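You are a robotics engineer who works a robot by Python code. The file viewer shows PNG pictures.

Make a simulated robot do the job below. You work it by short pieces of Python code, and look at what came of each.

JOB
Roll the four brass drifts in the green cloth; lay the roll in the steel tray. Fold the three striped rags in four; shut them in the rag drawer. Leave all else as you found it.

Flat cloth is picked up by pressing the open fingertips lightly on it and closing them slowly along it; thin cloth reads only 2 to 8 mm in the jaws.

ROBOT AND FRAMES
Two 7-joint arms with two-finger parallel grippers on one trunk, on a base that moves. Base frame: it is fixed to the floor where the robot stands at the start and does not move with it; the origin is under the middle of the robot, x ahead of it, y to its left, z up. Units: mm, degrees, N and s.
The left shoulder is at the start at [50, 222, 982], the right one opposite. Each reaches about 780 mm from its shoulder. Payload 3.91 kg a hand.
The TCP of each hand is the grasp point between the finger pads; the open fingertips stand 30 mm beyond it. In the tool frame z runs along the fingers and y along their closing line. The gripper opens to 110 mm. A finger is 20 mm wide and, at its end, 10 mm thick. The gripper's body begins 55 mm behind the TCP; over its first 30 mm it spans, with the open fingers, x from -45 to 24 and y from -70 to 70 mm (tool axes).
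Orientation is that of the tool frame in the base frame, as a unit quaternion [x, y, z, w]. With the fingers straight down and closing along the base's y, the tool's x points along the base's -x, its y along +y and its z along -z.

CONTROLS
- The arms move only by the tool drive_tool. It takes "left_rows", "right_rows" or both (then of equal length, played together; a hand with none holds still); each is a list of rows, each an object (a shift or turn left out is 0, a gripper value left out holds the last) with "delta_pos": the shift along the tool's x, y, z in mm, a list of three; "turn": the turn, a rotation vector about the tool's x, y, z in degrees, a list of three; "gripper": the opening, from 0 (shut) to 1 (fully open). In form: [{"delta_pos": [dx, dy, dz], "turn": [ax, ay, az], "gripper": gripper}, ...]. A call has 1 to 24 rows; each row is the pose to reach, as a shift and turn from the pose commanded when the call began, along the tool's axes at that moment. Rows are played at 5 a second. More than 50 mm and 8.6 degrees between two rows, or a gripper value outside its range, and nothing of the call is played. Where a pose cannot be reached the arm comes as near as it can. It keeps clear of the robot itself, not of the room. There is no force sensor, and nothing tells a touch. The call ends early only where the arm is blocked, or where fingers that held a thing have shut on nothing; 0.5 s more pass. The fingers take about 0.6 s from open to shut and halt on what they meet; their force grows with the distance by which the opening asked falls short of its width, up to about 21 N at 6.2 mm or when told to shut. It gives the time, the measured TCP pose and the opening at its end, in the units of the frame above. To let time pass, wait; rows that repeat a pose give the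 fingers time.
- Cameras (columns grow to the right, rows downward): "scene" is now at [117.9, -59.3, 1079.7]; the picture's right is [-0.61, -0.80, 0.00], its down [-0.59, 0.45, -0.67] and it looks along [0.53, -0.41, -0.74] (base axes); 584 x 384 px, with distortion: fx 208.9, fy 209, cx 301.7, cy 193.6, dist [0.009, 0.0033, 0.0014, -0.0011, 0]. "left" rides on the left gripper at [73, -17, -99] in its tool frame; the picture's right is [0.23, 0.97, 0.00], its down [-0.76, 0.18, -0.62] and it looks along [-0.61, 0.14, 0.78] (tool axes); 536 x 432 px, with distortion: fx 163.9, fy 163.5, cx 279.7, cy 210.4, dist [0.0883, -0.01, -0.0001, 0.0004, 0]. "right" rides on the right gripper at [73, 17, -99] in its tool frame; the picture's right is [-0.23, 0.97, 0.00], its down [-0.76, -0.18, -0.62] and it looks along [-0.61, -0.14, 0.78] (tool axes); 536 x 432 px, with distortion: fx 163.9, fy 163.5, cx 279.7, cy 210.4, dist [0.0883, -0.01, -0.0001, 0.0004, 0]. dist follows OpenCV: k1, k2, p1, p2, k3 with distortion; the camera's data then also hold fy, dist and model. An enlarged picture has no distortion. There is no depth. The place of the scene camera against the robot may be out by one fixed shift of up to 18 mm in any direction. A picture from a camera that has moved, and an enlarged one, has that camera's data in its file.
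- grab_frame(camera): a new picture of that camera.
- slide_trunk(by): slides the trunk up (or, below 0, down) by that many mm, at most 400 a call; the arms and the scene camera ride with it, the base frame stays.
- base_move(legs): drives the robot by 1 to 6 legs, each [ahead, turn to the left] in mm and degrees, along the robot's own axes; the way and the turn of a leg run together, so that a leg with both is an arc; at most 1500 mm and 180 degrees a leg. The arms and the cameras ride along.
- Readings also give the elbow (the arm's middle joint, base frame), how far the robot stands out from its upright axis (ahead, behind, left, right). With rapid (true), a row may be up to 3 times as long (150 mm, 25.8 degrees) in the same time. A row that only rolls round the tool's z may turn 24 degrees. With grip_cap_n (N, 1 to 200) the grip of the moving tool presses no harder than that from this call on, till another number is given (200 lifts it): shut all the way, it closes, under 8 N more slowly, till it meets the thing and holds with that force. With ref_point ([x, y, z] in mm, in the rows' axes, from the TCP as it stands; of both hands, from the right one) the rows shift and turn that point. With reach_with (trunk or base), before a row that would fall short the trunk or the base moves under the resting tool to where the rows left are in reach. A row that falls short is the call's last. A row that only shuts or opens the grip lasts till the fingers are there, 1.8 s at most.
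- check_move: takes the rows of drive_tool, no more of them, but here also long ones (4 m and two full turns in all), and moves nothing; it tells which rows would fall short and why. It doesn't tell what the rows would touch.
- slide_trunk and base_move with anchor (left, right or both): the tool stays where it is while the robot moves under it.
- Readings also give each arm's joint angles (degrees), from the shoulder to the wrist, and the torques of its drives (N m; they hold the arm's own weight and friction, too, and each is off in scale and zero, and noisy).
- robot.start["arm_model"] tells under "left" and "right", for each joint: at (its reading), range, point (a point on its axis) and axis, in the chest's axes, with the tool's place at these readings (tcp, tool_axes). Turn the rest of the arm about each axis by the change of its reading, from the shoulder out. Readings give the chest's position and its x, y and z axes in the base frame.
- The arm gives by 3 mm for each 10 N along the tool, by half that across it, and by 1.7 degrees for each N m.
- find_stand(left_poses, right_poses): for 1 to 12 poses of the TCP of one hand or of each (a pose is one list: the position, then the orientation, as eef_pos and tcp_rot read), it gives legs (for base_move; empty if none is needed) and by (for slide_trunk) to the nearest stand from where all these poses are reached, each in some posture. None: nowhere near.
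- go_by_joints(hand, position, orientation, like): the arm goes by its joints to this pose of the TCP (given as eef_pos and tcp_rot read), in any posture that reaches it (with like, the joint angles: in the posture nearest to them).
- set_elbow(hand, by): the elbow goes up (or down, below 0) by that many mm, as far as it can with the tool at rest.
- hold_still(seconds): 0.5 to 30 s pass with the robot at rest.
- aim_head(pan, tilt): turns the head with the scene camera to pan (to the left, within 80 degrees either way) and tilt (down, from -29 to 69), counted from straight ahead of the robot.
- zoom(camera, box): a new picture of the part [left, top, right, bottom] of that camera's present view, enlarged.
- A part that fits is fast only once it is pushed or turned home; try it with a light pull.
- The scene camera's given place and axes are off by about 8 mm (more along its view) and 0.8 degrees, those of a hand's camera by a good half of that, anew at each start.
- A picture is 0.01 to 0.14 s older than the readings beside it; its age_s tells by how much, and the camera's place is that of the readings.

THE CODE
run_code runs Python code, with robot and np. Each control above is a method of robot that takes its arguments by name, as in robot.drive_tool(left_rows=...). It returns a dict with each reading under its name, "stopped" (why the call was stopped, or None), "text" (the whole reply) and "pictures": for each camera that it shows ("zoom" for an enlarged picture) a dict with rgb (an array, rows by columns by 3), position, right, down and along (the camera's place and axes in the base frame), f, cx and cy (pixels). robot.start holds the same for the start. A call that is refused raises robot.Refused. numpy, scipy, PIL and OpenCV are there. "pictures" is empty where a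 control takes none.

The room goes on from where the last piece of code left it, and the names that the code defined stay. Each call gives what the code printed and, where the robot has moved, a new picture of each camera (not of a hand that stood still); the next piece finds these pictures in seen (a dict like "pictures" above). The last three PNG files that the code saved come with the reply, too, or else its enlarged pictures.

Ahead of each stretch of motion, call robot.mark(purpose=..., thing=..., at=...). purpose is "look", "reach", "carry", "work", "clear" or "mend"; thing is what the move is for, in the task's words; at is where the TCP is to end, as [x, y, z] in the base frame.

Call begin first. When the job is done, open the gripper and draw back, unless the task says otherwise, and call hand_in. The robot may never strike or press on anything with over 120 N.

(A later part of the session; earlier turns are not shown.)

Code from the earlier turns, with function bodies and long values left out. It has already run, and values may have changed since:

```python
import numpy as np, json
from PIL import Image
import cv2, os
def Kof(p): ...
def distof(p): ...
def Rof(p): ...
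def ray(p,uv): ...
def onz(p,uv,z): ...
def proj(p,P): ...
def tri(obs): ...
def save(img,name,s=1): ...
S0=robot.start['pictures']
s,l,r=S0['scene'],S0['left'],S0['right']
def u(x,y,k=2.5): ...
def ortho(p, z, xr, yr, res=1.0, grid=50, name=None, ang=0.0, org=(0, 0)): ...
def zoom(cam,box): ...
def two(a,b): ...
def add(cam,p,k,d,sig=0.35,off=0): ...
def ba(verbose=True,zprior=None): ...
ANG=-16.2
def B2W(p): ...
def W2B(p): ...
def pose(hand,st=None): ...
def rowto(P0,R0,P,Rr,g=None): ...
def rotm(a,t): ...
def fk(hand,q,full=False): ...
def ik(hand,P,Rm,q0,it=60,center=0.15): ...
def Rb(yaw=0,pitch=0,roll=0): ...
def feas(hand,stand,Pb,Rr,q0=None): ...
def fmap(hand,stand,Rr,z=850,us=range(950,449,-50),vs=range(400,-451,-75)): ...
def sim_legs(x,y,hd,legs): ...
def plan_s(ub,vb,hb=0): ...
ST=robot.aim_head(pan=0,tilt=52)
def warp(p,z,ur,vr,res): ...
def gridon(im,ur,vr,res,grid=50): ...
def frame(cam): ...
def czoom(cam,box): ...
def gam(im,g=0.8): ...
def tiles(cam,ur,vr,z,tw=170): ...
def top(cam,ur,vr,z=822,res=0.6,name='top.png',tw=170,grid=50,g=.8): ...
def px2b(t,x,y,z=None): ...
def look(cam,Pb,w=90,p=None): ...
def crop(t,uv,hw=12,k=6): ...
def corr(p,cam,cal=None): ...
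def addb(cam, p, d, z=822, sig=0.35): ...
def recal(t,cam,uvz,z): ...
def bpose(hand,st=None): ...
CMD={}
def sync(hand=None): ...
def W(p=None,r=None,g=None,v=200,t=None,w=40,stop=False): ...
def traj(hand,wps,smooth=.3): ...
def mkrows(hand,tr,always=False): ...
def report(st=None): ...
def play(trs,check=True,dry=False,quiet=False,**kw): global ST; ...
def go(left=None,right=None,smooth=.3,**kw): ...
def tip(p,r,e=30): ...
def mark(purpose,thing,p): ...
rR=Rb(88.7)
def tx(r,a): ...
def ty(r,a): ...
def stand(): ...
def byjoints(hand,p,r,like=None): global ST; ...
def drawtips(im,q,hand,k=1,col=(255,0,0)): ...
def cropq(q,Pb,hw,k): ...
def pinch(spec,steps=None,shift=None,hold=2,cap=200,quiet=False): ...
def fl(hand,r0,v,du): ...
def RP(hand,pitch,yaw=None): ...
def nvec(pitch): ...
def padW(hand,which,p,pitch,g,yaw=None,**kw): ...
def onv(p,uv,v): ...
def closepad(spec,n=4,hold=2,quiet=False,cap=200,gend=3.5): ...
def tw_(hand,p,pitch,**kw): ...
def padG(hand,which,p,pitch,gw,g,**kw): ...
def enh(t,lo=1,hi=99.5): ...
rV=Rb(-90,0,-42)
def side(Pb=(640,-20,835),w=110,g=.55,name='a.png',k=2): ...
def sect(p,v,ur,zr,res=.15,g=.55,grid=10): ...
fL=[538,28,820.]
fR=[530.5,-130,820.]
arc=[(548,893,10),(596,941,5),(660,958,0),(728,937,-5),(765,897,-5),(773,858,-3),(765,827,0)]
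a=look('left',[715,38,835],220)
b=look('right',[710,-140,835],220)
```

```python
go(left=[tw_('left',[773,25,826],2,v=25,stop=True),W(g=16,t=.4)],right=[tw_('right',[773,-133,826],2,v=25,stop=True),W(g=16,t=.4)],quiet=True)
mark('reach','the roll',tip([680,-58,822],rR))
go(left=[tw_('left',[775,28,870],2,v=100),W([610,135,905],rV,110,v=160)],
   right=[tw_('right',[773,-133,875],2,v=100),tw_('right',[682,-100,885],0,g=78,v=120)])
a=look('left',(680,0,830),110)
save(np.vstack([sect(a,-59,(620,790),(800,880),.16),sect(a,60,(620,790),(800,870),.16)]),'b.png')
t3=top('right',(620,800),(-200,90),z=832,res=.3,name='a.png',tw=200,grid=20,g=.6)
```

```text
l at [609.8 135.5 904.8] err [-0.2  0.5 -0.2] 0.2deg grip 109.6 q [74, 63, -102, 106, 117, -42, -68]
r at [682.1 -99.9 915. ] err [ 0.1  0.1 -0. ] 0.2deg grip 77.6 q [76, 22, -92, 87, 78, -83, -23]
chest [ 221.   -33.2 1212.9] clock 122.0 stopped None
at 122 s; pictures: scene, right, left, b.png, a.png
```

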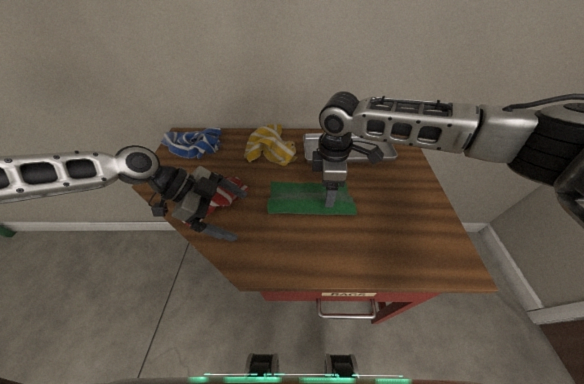

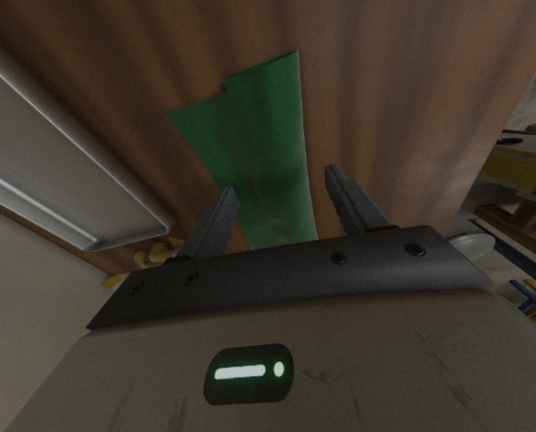

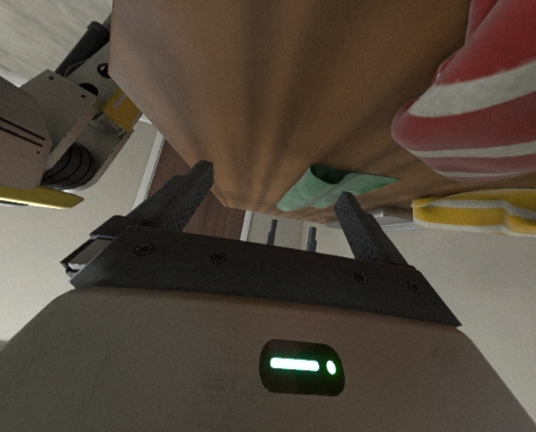

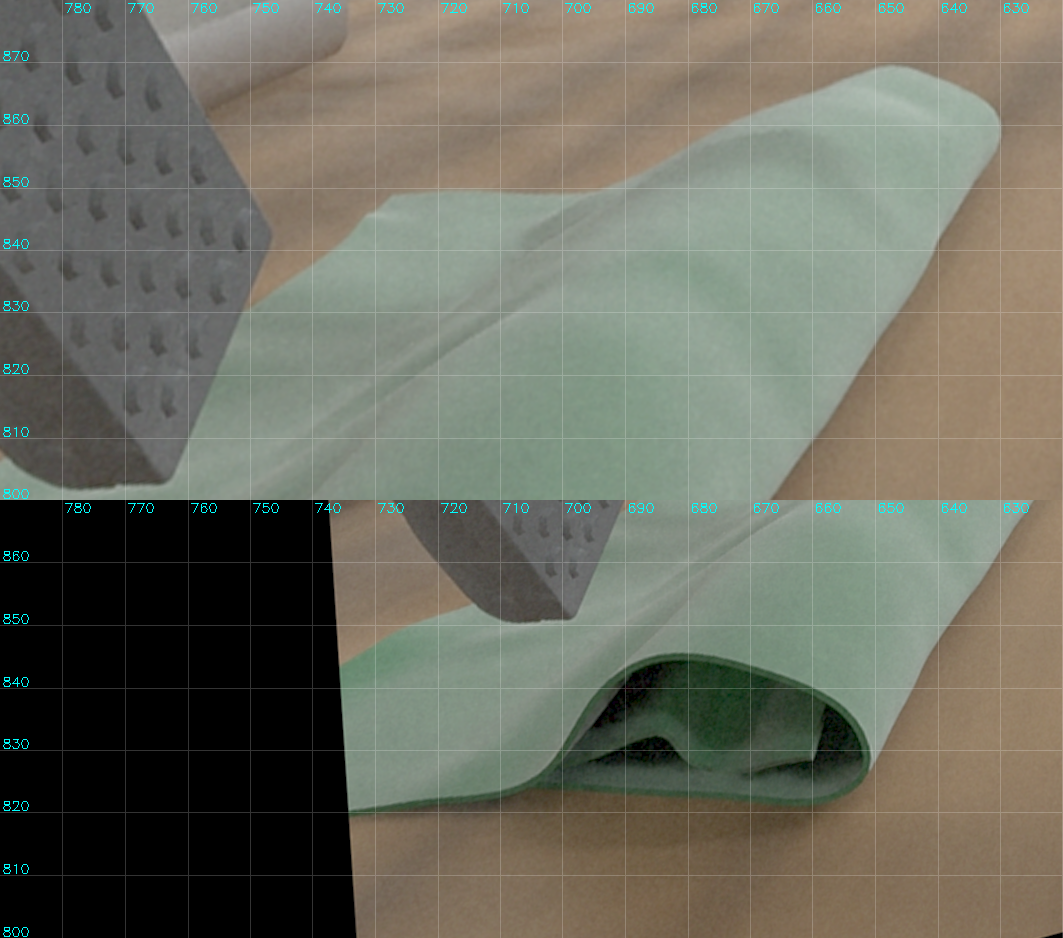

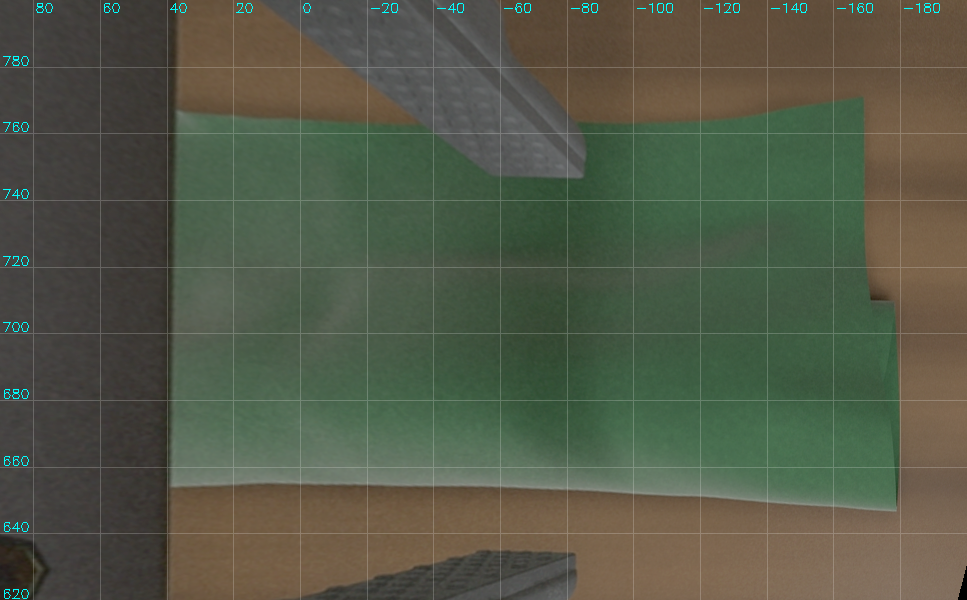

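```python
H=819.3
go(right=[tw_('right',[685,-58,868],0,g=78,v=120),tw_('right',[685,-58,823.5],0,v=50)],quiet=True)
P,Rr,_=CMD['right']
play({'right':[(P+[-1,0,0],Rr,70.),(P+[-2,0,-.5],Rr,62.),(P+[-3,0,-1],Rr,56.),(P+[-3,0,-1],Rr,0.)]},grip_cap_n=14)
mark('carry','the roll to the steel tray',tip([927,-197,843],RP('right',35)))
go(right=[tw_('right',[682,-58,850],5,v=30)])
print(ST['right_joint torques'])
a=look('left',(680,0,840),110)
save(np.vstack([sect(a,-59,(620,790),(810,900),.16),sect(a,60,(620,790),(810,890),.16)]),'b.png')
save(gam(look('scene',[690,-59,845],130)['rgb']),'a.png',1.6)
```

```text
l at [610.2 135.1 905.3] err [0.2 0.1 0.3] 0.2deg grip 109.6 q [74, 62, -102, 106, 117, -42, -68]
r at [681.6 -57.5 852.8] err [-0.4  0.5  0.3] 0.3deg grip 44.9 q [70, 13, -94, 76, 72, -78, -23]
chest [ 220.8  -33.2 1212.9] clock 125.9 stopped None
l at [610.4 135.2 905.4] err [0.4 0.2 0.4] 0.2deg grip 109.6 q [74, 62, -102, 106, 117, -42, -68]
r at [679.4 -58.1 880.8] err [-0.  -0.1  0.9] 0.3deg grip 10.9 q [73, 16, -95, 84, 70, -78, -17]
chest [ 220.9  -33.2 1212.3] clock 127.8 stopped None
[11.85, -0.88, 5.25, 1.6, 0.01, -0.1, -0.13]
at 129 s; pictures: scene, right, b.png, a.png
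```

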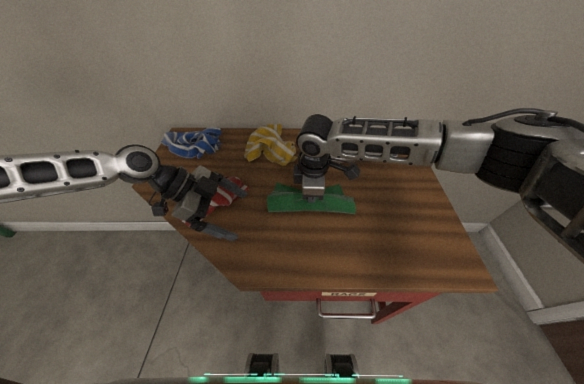

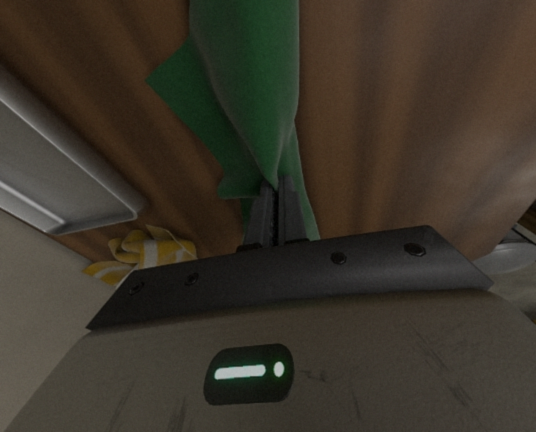

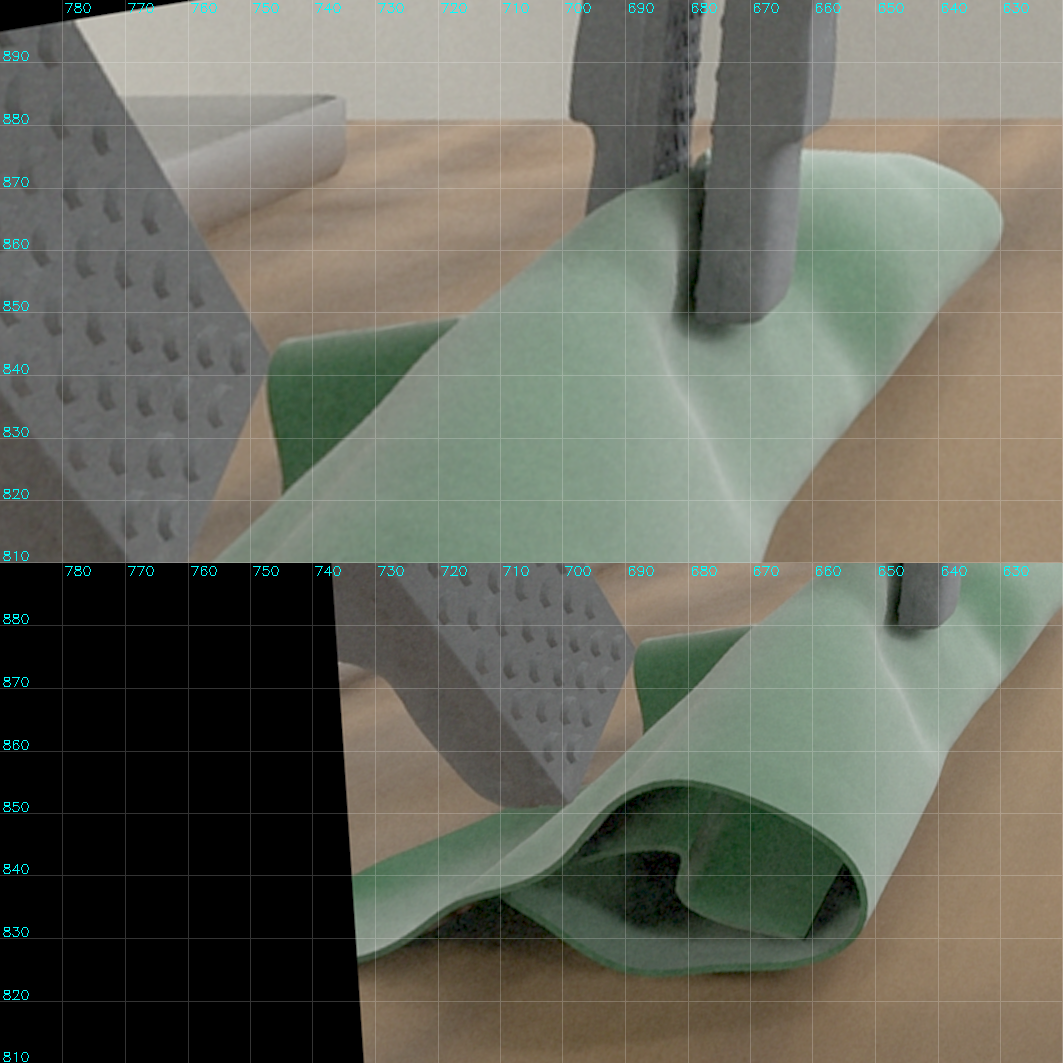

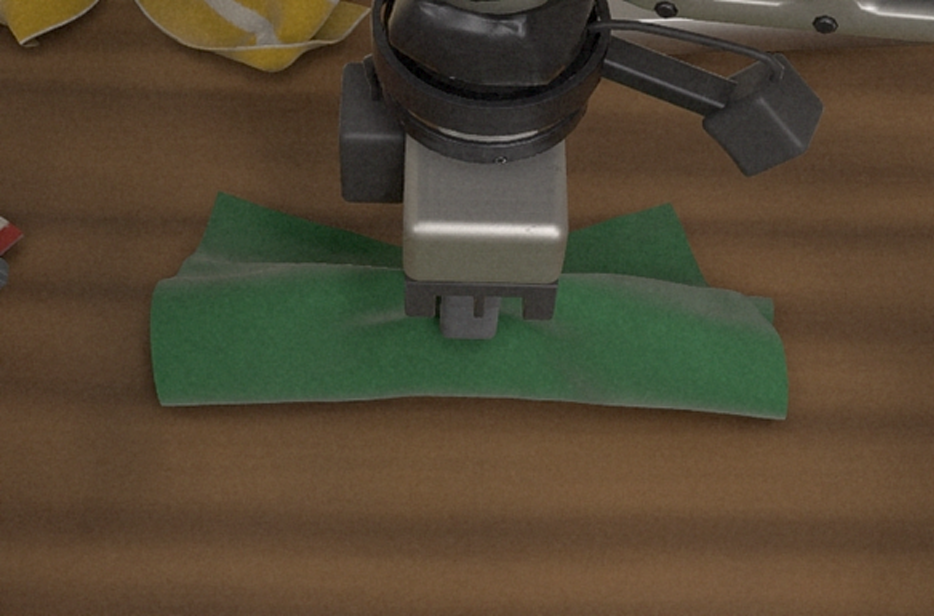

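```python
t2=top('right',(620,800),(-200,60),z=822,res=.3,name=None,tw=200,grid=20,g=.6)
t3=top('scene',(620,800),(-200,90),z=822,res=.3,name=None,tw=110,grid=20)
save(t2['im'],'a.png');save(t3['im'],'b.png')
a=look('right',[682,-62,858],90);save(gam(a['rgb'],.5),'c.png',1.6)
```

```text
at 129 s; pictures: a.png, b.png, c.png
```

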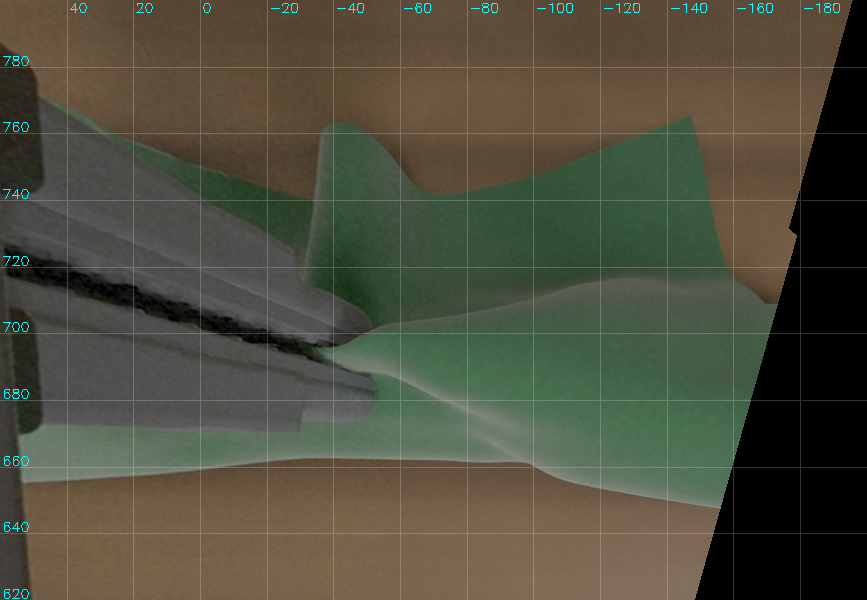

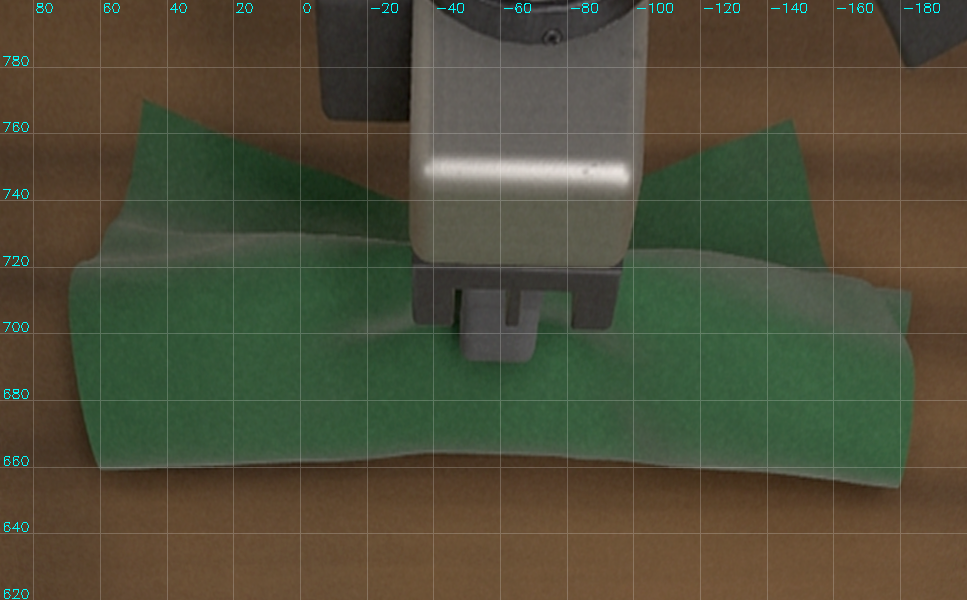

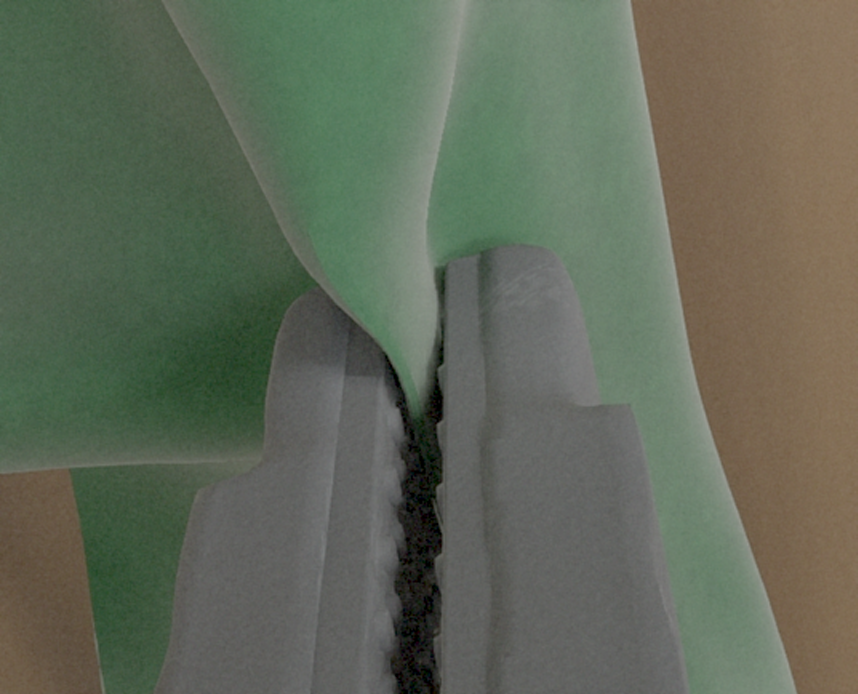

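```python
CMD['right'][2]=11.
mark('mend','outer end of the green cloth',tip([745,-75,860],rR))
go(right=[tw_('right',[697,-58,846],0,v=30,stop=True),W(g=30,t=.4,stop=True),tw_('right',[705,-60,875],0,v=60),tw_('right',[742,-82,862],0,v=80)],grip_cap_n=200)
t2=top('right',(620,800),(-200,60),z=822,res=.3,name=None,tw=200,grid=20,g=.6)
t3=top('scene',(620,800),(-200,90),z=822,res=.3,name=None,tw=110,grid=20)
save(t2['im'],'a.png');save(t3['im'],'b.png')
a=look('left',(690,0,840),110)
save(np.vstack([sect(a,-59,(620,790),(810,900),.16),sect(a,60,(620,790),(810,890),.16)]),'c.png')
```

```text
l at [610.4 135.2 905.3] err [0.4 0.2 0.3] 0.3deg grip 109.6 q [74, 62, -102, 106, 116, -42, -68]
r at [741.8 -82.4 892.3] err [-0.2 -0.4  0.3] 0.0deg grip 30.4 q [75, 12, -90, 64, 78, -80, -36]
chest [ 221.   -33.2 1212.3] clock 132.0 stopped None
at 132 s; pictures: scene, right, a.png, b.png, c.png
```

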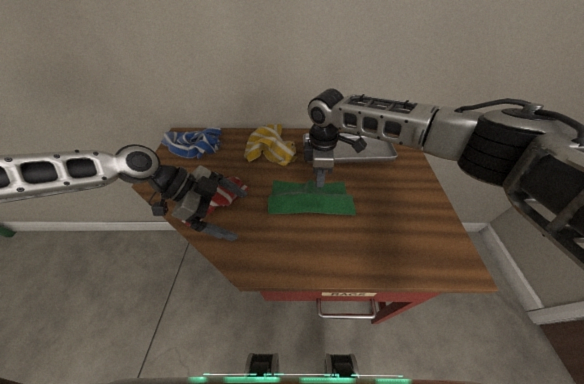

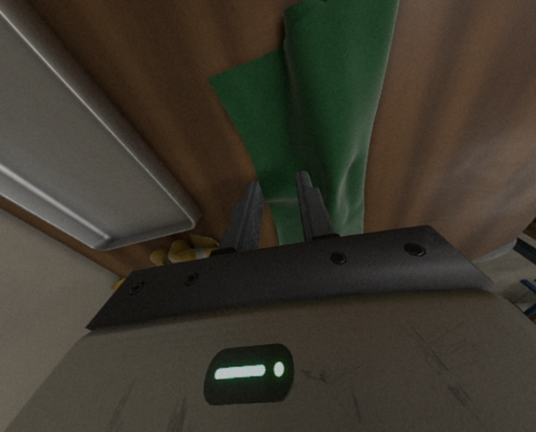

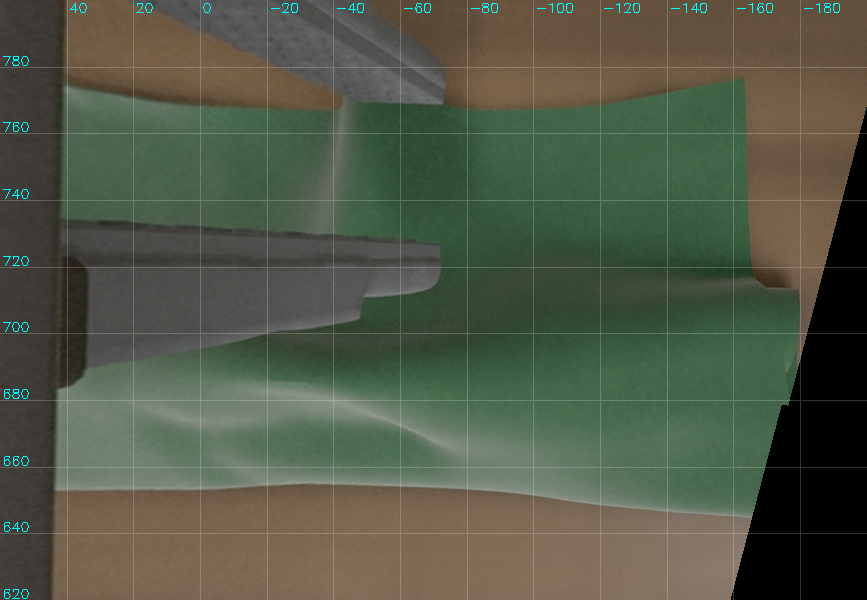

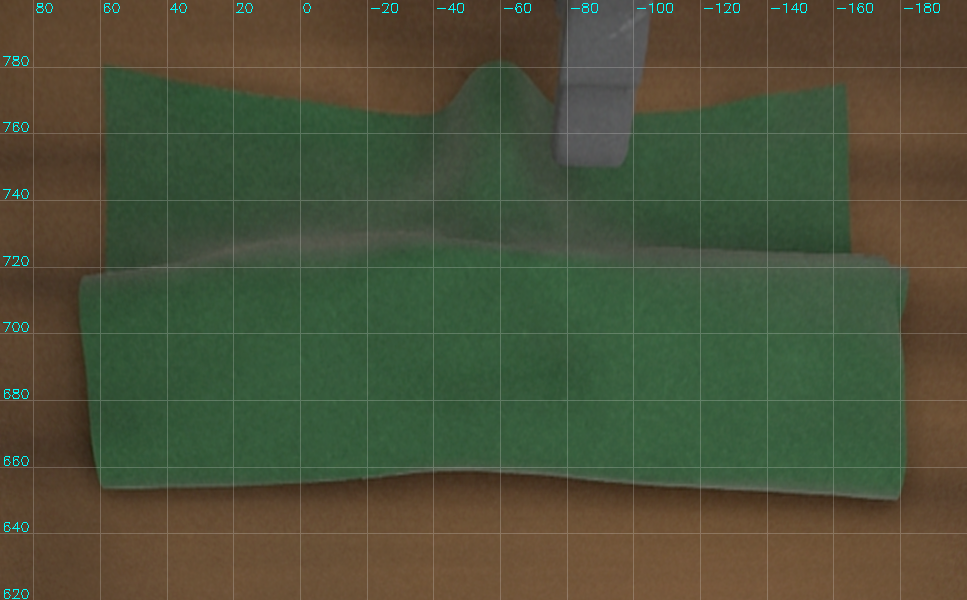

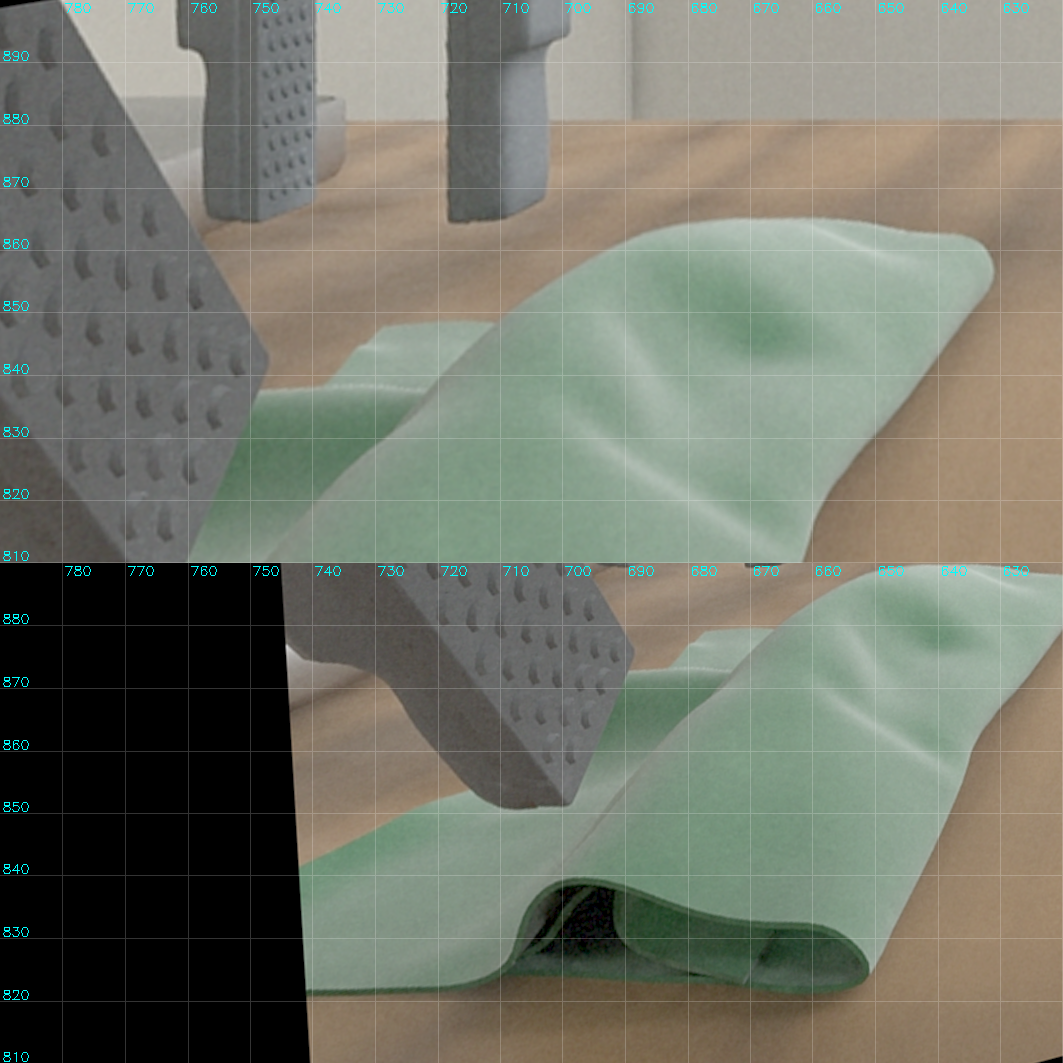

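```python
ql=[83,18,-124,100,50,-70,10];qr=[70,20,-95,90,60,-80,0]
for st_ in ((221,-33,1213,0),(221,-33,1130,0),(266,-33,1213,0),(266,-33,1150,0),(281,-33,1213,0)):
    for pt in (25,32,40):
        out=[]
        for hand,p,q0 in (('left',[918,-88,835],ql),('right',[928,-293,835],qr)):
            r=Rb(-87.3 if hand=='left' else 92.7,pt);q,e,mg=feas(hand,st_,tip(p,r),r,q0);out.append((round(float(e),1),int(q[3])))
        print(st_,pt,out)
T4=top('scene',(820,1060),(-400,0),z=845,res=.4,name='a.png',tw=110,grid=20)
```

```text
(221, -33, 1213, 0) 25 [(264.5, 90), (12.7, 22)]
(221, -33, 1213, 0) 32 [(70.2, 22), (0.0, 31)]
(221, -33, 1213, 0) 40 [(1266.7, 3), (0.0, 44)]
(221, -33, 1130, 0) 25 [(76.2, 3), (0.0, 32)]
(221, -33, 1130, 0) 32 [(78.4, 49), (0.0, 47)]
(221, -33, 1130, 0) 40 [(57.3, 3), (0.0, 57)]
(266, -33, 1213, 0) 25 [(63.9, 3), (0.0, 48)]
(266, -33, 1213, 0) 32 [(8.2, 11), (0.0, 57)]
(266, -33, 1213, 0) 40 [(0.0, 29), (0.0, 64)]
(266, -33, 1150, 0) 25 [(5.4, 11), (0.0, 57)]
(266, -33, 1150, 0) 32 [(0.0, 32), (0.0, 65)]
(266, -33, 1150, 0) 40 [(0.0, 44), (0.0, 73)]
(281, -33, 1213, 0) 25 [(15.2, 25), (0.0, 55)]
(281, -33, 1213, 0) 32 [(0.0, 27), (0.0, 63)]
(281, -33, 1213, 0) 40 [(0.0, 39), (0.0, 69)]
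at 132 s; pictures: a.png
```

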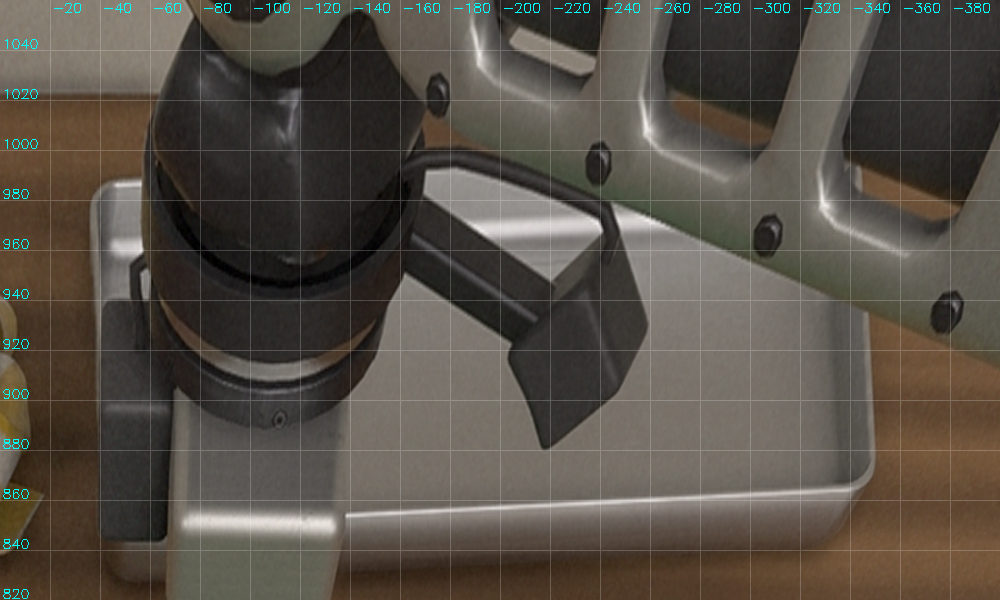

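```python
p=frame('left');im=cv2.resize(gam(p['rgb'],.7),None,fx=2.5,fy=2.5,interpolation=cv2.INTER_CUBIC)
for du,col in ((0,(255,0,0)),(100,(0,255,0)),(150,(0,255,255)),(195,(255,255,0))):
    c=(proj(p,B2W([[221+du,-33,zz] for zz in range(300,1101,50)]))+.5)*2.5
    for x in c:
        if 0<x[0]<1340 and 0<x[1]<1080: cv2.circle(im,(int(x[0]),int(x[1])),3,col,-1)
save(im,'a.png')
```

```text
at 132 s; pictures: a.png
```

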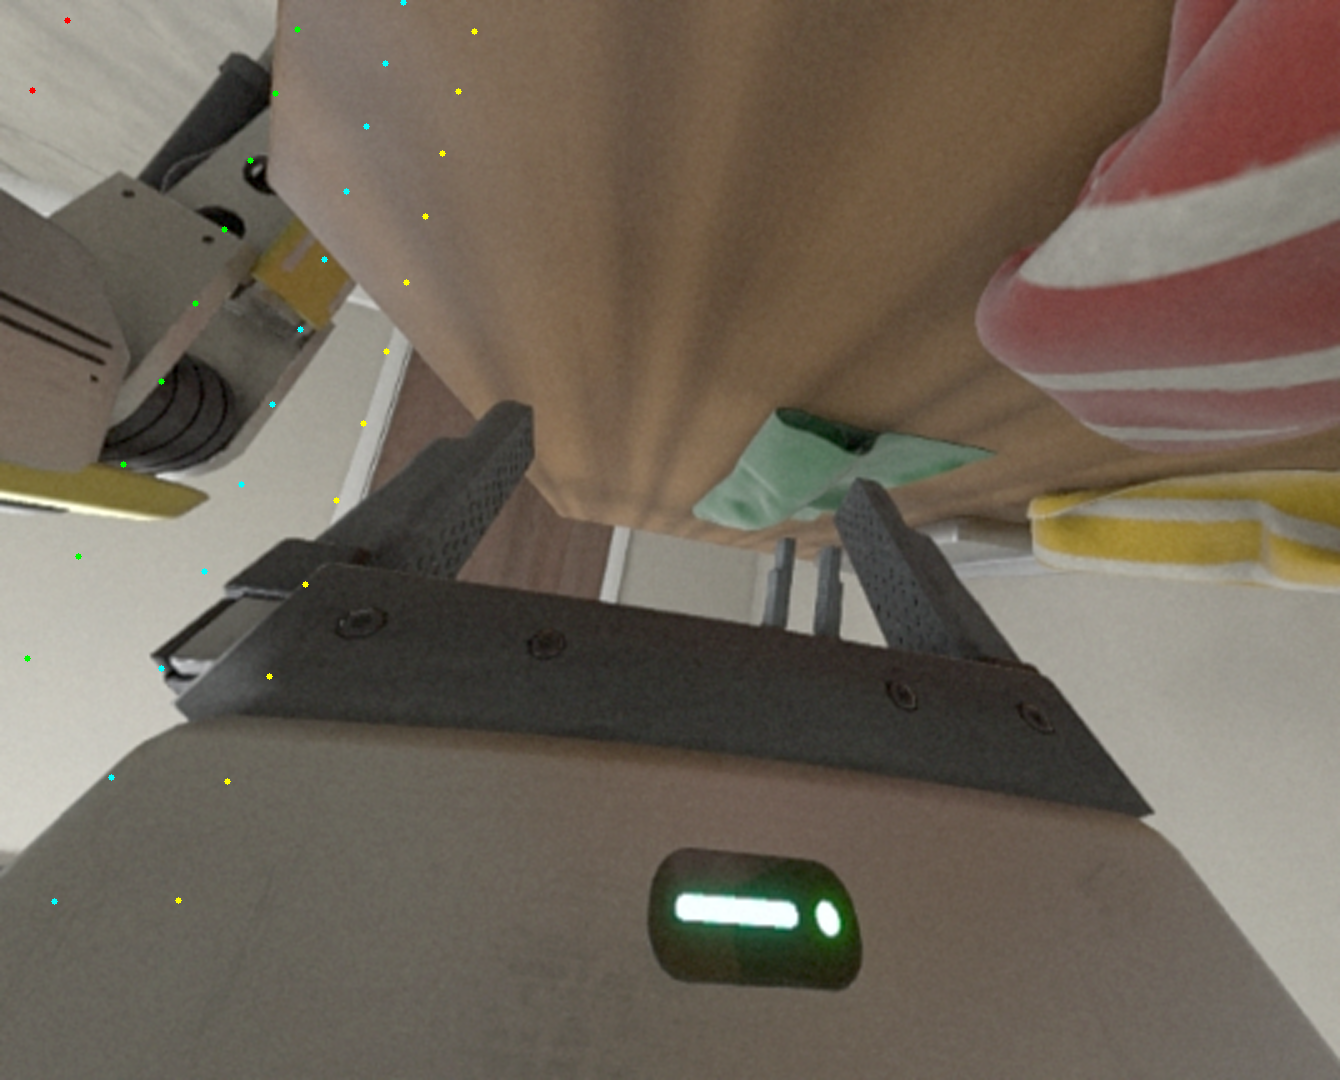

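```python
import glob
fs=sorted(glob.glob('*.png'),key=os.path.getmtime);print(len(fs),fs[-12:],os.getcwd())
print(os.listdir('.')[:10],os.listdir('..'))
for f in fs[:3]+fs[-8:]:
    print(f,Image.open(f).size,str(Image.open(f).info)[:300])
print('knee at start',tri([(corr(s,'scene'),u(775,790)),(corr(r if isinstance(r,dict) else S0['right'],'right'),u(925,40))]))
```

```text
8 ['s0.png', 'l0.png', 'r0.png', 's1.png', 'o.png', 'b.png', 'c.png', 'a.png'] /workdir/runs/start0
['now.json', '.link', 's0.png', '.new', 'a.png', '.mark', 'c.png', '.shown', 's1.png', 'l0.png'] ['start0']
s0.png (1460, 960) {}
l0.png (1340, 1080) {}
r0.png (1340, 1080) {}
s0.png (1460, 960) {}
l0.png (1340, 1080) {}
r0.png (1340, 1080) {}
s1.png (1460, 960) {}
o.png (1200, 900) {}
b.png (967, 600) {}
c.png (1063, 1063) {}
a.png (1340, 1080) {}
knee at start (array([ 209.2, -159.1,  403.8]), [0.1, 0.1])
at 132 s; pictures: none, as the robot has not moved
```

```python
mark('reach','ends of the roll',tip([682,-159,822],rR))
go(left=[W([660,80,915],Rb(-91.3,0,-15),82,v=160),tw_('left',[683,45,862],0,v=120),tw_('left',[683,45,822.5],0,v=60)],
   right=[tw_('right',[700,-130,885],0,g=82,v=100),tw_('right',[682,-159,862],0,v=80,t=1.0),tw_('right',[682,-159,822.5],0,v=60)])
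pinch(['left','right'],steps=10)
a=look('left',[683,40,835],220);b=look('right',[682,-155,835],220)
save(gam(two(a,b),.55),'a.png',1.3)
t3=top('scene',(620,800),(-200,90),z=830,res=.3,name='b.png',tw=110,grid=20)
```

```text
l at [683.   44.8 852.3] err [ 0.  -0.2 -0.2] 0.2deg grip 81.5 q [84, 19, -116, 82, 88, -62, -26]
r at [ 681.3 -159.4  852.1] err [-0.7 -0.4 -0.4] 0.1deg grip 81.1 q [70, 30, -93, 86, 73, -76, -30]
chest [ 221.   -33.2 1214.4] clock 135.0 stopped None
l at [683.4  45.  852.3] err [ 0.4  0.  -0.2] 0.2deg grip 8.6 q [84, 19, -116, 82, 88, -62, -26]
r at [ 681.9 -158.8  853.2] err [-0.1  0.2  0.7] 0.3deg grip 7.8 q [70, 30, -93, 86, 72, -76, -30]
chest [ 220.9  -33.2 1214.4] clock 153.4 stopped None
at 153 s; pictures: scene, right, left, a.png, b.png
```

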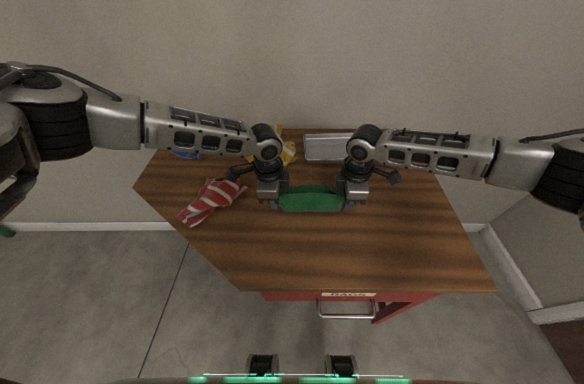

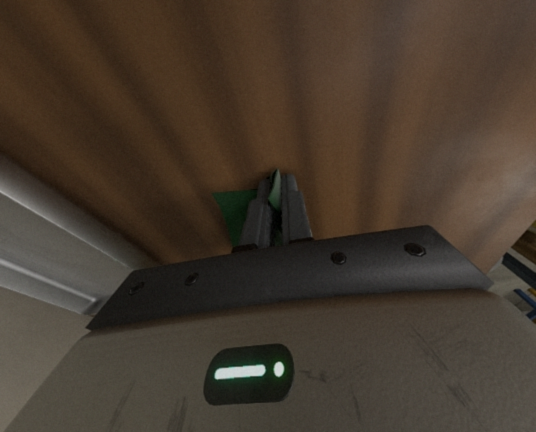

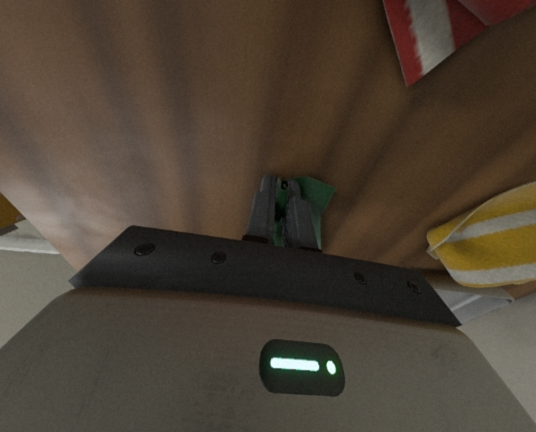

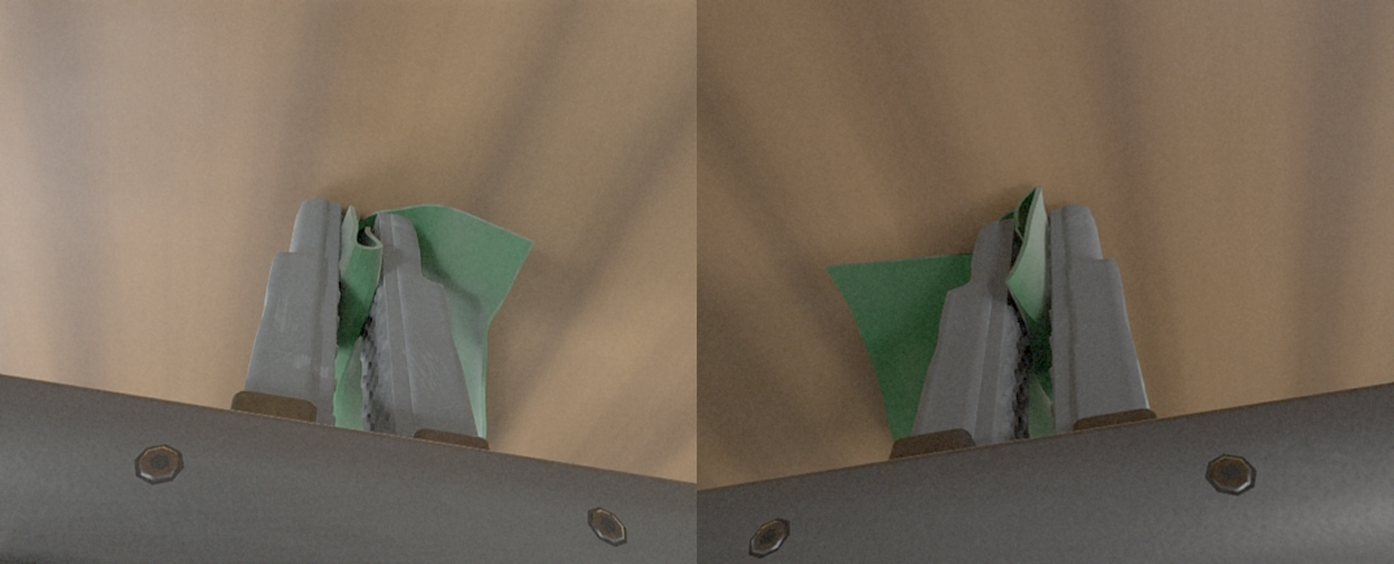

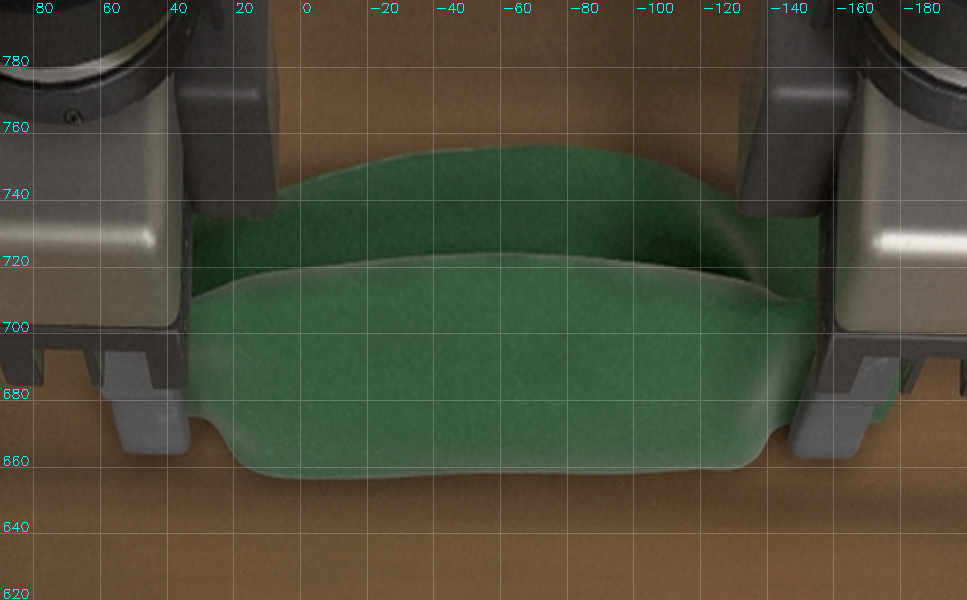

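```python
print(ST['left_joint torques'],ST['right_joint torques'])
mark('carry','the roll to the steel tray',tip([928,-295,835],RP('right',35)))
go(left=[tw_('left',[683,44,860],0,v=30)],right=[tw_('right',[682,-158,860],0,v=30)])
print(ST['left_joint torques'],ST['right_joint torques'])
a=look('left',[683,30,850],220);b=look('right',[682,-145,850],220)
save(gam(two(a,b),.55),'a.png',1.3)
save(gam(look('scene',[690,-59,850],130)['rgb']),'b.png',1.8)
```

```text
[12.94, 0.14, 4.94, 0.09, -0.04, -0.12, 0.05] [11.56, 0.41, 4.88, 1.74, -0.04, -0.25, -0.09]
l at [683.5  44.2 889.8] err [ 0.5  0.2 -0.2] 0.2deg grip 8.2 q [89, 20, -115, 86, 91, -65, -26]
r at [ 681.9 -158.   889.5] err [-0.1 -0.  -0.5] 0.2deg grip 5.1 q [74, 31, -92, 90, 76, -79, -28]
chest [ 221.3  -33.2 1213.3] clock 155.3 stopped None
[13.78, 0.62, 5.53, -0.86, 0.01, -0.15, -0.06] [13.61, 0.63, 6.56, 1.83, -0.02, -0.29, -0.12]
at 155 s; pictures: scene, right, left, a.png, b.png
```

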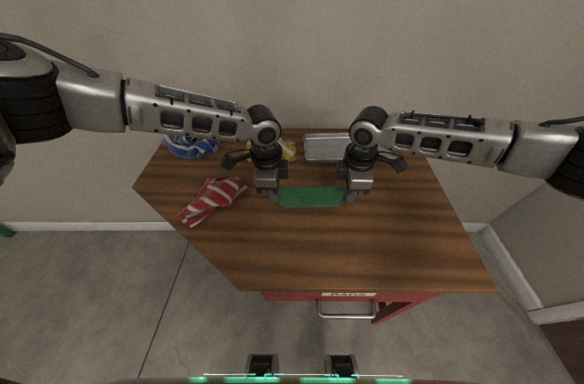

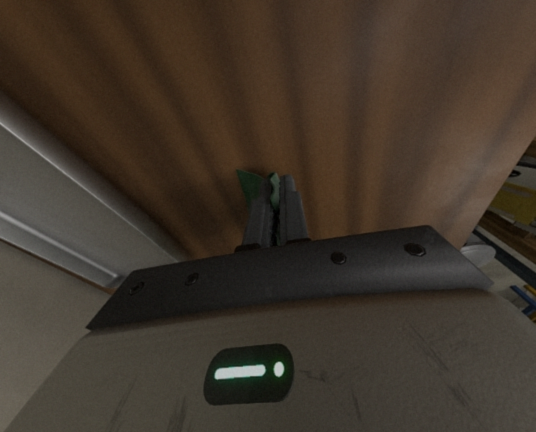

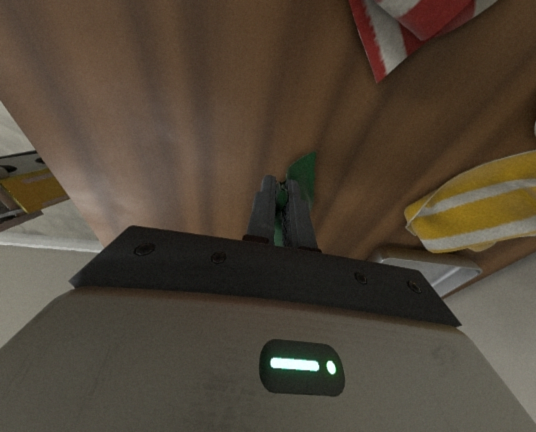

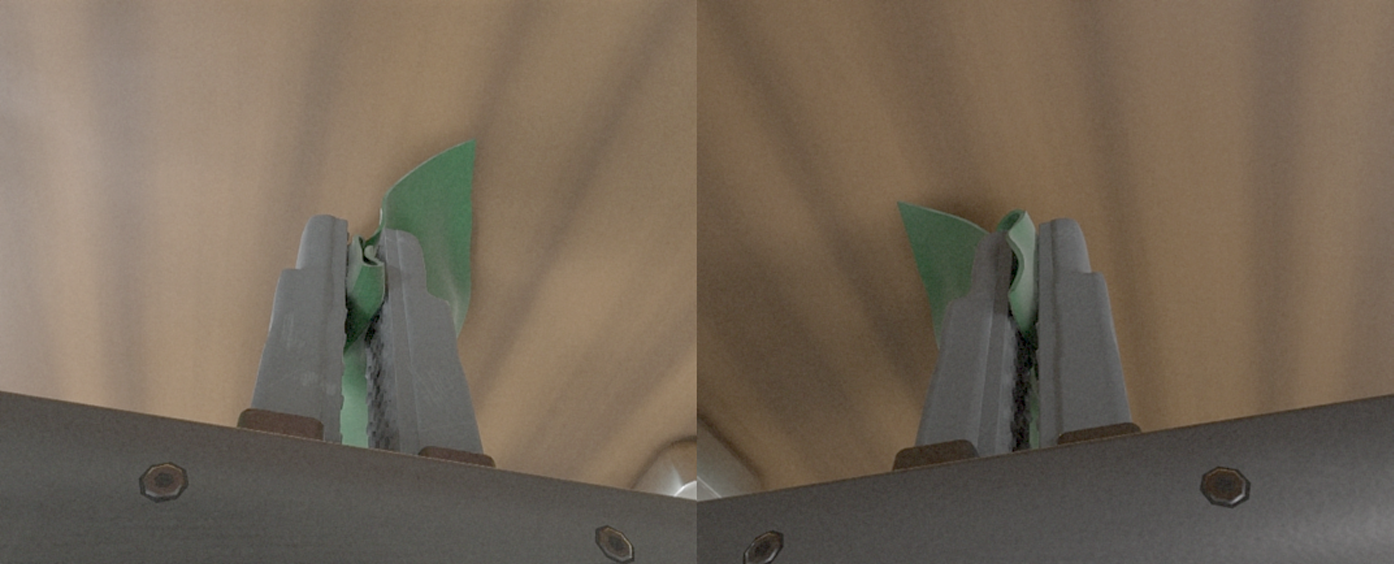

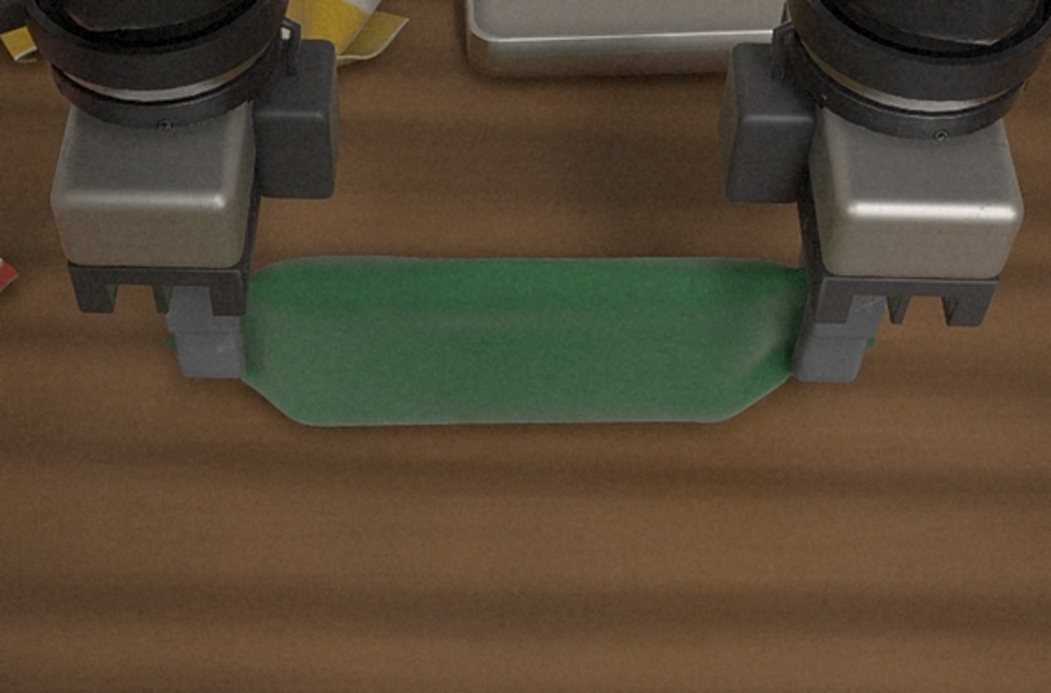

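```python
def basemove(legs,**kw):
    global ST
    old={h_:CMD[h_][2] for h_ in CMD}
    ST=robot.base_move(legs=legs,**kw);sync();report();print('robot',W2B(list(ST['robot x, y, heading'][:2])+[0])[:2],ST['robot x, y, heading'][2]-ANG)
    if ST['stopped']: print(ST['text'])
basemove([[60,0]])
print(ST['left_joint torques'],ST['right_joint torques'])
save(gam(look('scene',[750,-59,850],130)['rgb']),'b.png',1.8)
def TL(p,pitch,roll=0,yaw=-87.3,**kw): r=Rb(yaw,pitch,roll);return W(tip(p,r),r,**kw)
def TR(p,pitch,roll=0,yaw=92.7,**kw): r=Rb(yaw,pitch,roll);return W(tip(p,r),r,**kw)
pth=[(790,-100,884,14,1.0),(870,-185,886,30,1.0),(900,-190,866,35,.6)]
def both(pth):
    return dict(left=[TL([uu-4.7,vv+100.5,zz],pt,t=t_,v=150) for uu,vv,zz,pt,t_ in pth],right=[TR([uu+4.7,vv-100.5,zz],pt,t=t_,v=150) for uu,vv,zz,pt,t_ in pth])
go(**both(pth+[(930,-190,840,35,.8)]),dry=True)
```

```text
l at [718.8  44.1 890. ] err [0. 0. 0.] 0.0deg grip 8.2 q [89, 20, -115, 86, 91, -65, -26]
r at [ 717.6 -158.1  889.9] err [0. 0. 0.] 0.0deg grip 5.1 q [74, 31, -92, 90, 76, -79, -28]
chest [ 256.8  -33.3 1213.3] clock 159.7 stopped stopped in leg 1: the robot was blocked; the commanded pose is now the measured one
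robot [258.7 -33.5] -0.1999999999999993
clock: 159.7
left_eef_pos: [702.6, -158.2, 890.0]
left_tcp_rot: [0.806, 0.591, 0.001, 0.001]
left_gripper_width: 8.2
left_joint angles: [89.4, 20.1, -114.9, 85.9, 91.1, -64.9, -25.5]
left_joint torques: [13.55, 0.35, 5.44, -0.41, -0.09, -0.08, 0.02]
left_elbow: [646.0, 98.0, 1202.0]
right_eef_pos: [645.0, -352.0, 889.9]
right_tcp_rot: [-0.591, 0.806, -0.001, 0.001]
right_gripper_width: 5.1
right_joint angles: [73.6, 31.3, -92.3, 90.0, 75.6, -79.3, -28.5]
right_joint torques: [12.8, 0.0, 6.14, 1.67, -0.1, -0.07, -0.08]
right_elbow: [428.0, -534.0, 1138.0]
trunk travel left (down, up): [-455.0, 27.0]
robot x, y, heading: [239.1, -104.3, -16.4]
stands out: [520.0, 290.0, 380.0, 420.0]
chest position: [237.3, -103.6, 1213.3]
chest axes: [[0.9598, -0.2807, 0.0], [0.2807, 0.9598, 0.0], [0.0, 0.0, 1.0]]
head pan, tilt: [0.1, 52.0]
stopped in leg 1: the robot was blocked; the commanded pose is now the measured one
[13.55, 0.35, 5.44, -0.41, -0.09, -0.08, 0.02] [12.8, 0.0, 6.14, 1.67, -0.1, -0.07, -0.08]
19 rows: left hand would fall short: row 18, 19 (row 18: joint 2 at its end (1 is at the shoulder); short by 9.0 mm and 0.0 degrees; the last pose is in reach with the trunk moved by -50.0 mm; with reach_with the robot looks for a place from which the rows are in reach)
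at 160 s; pictures: scene, right, left, b.png
```

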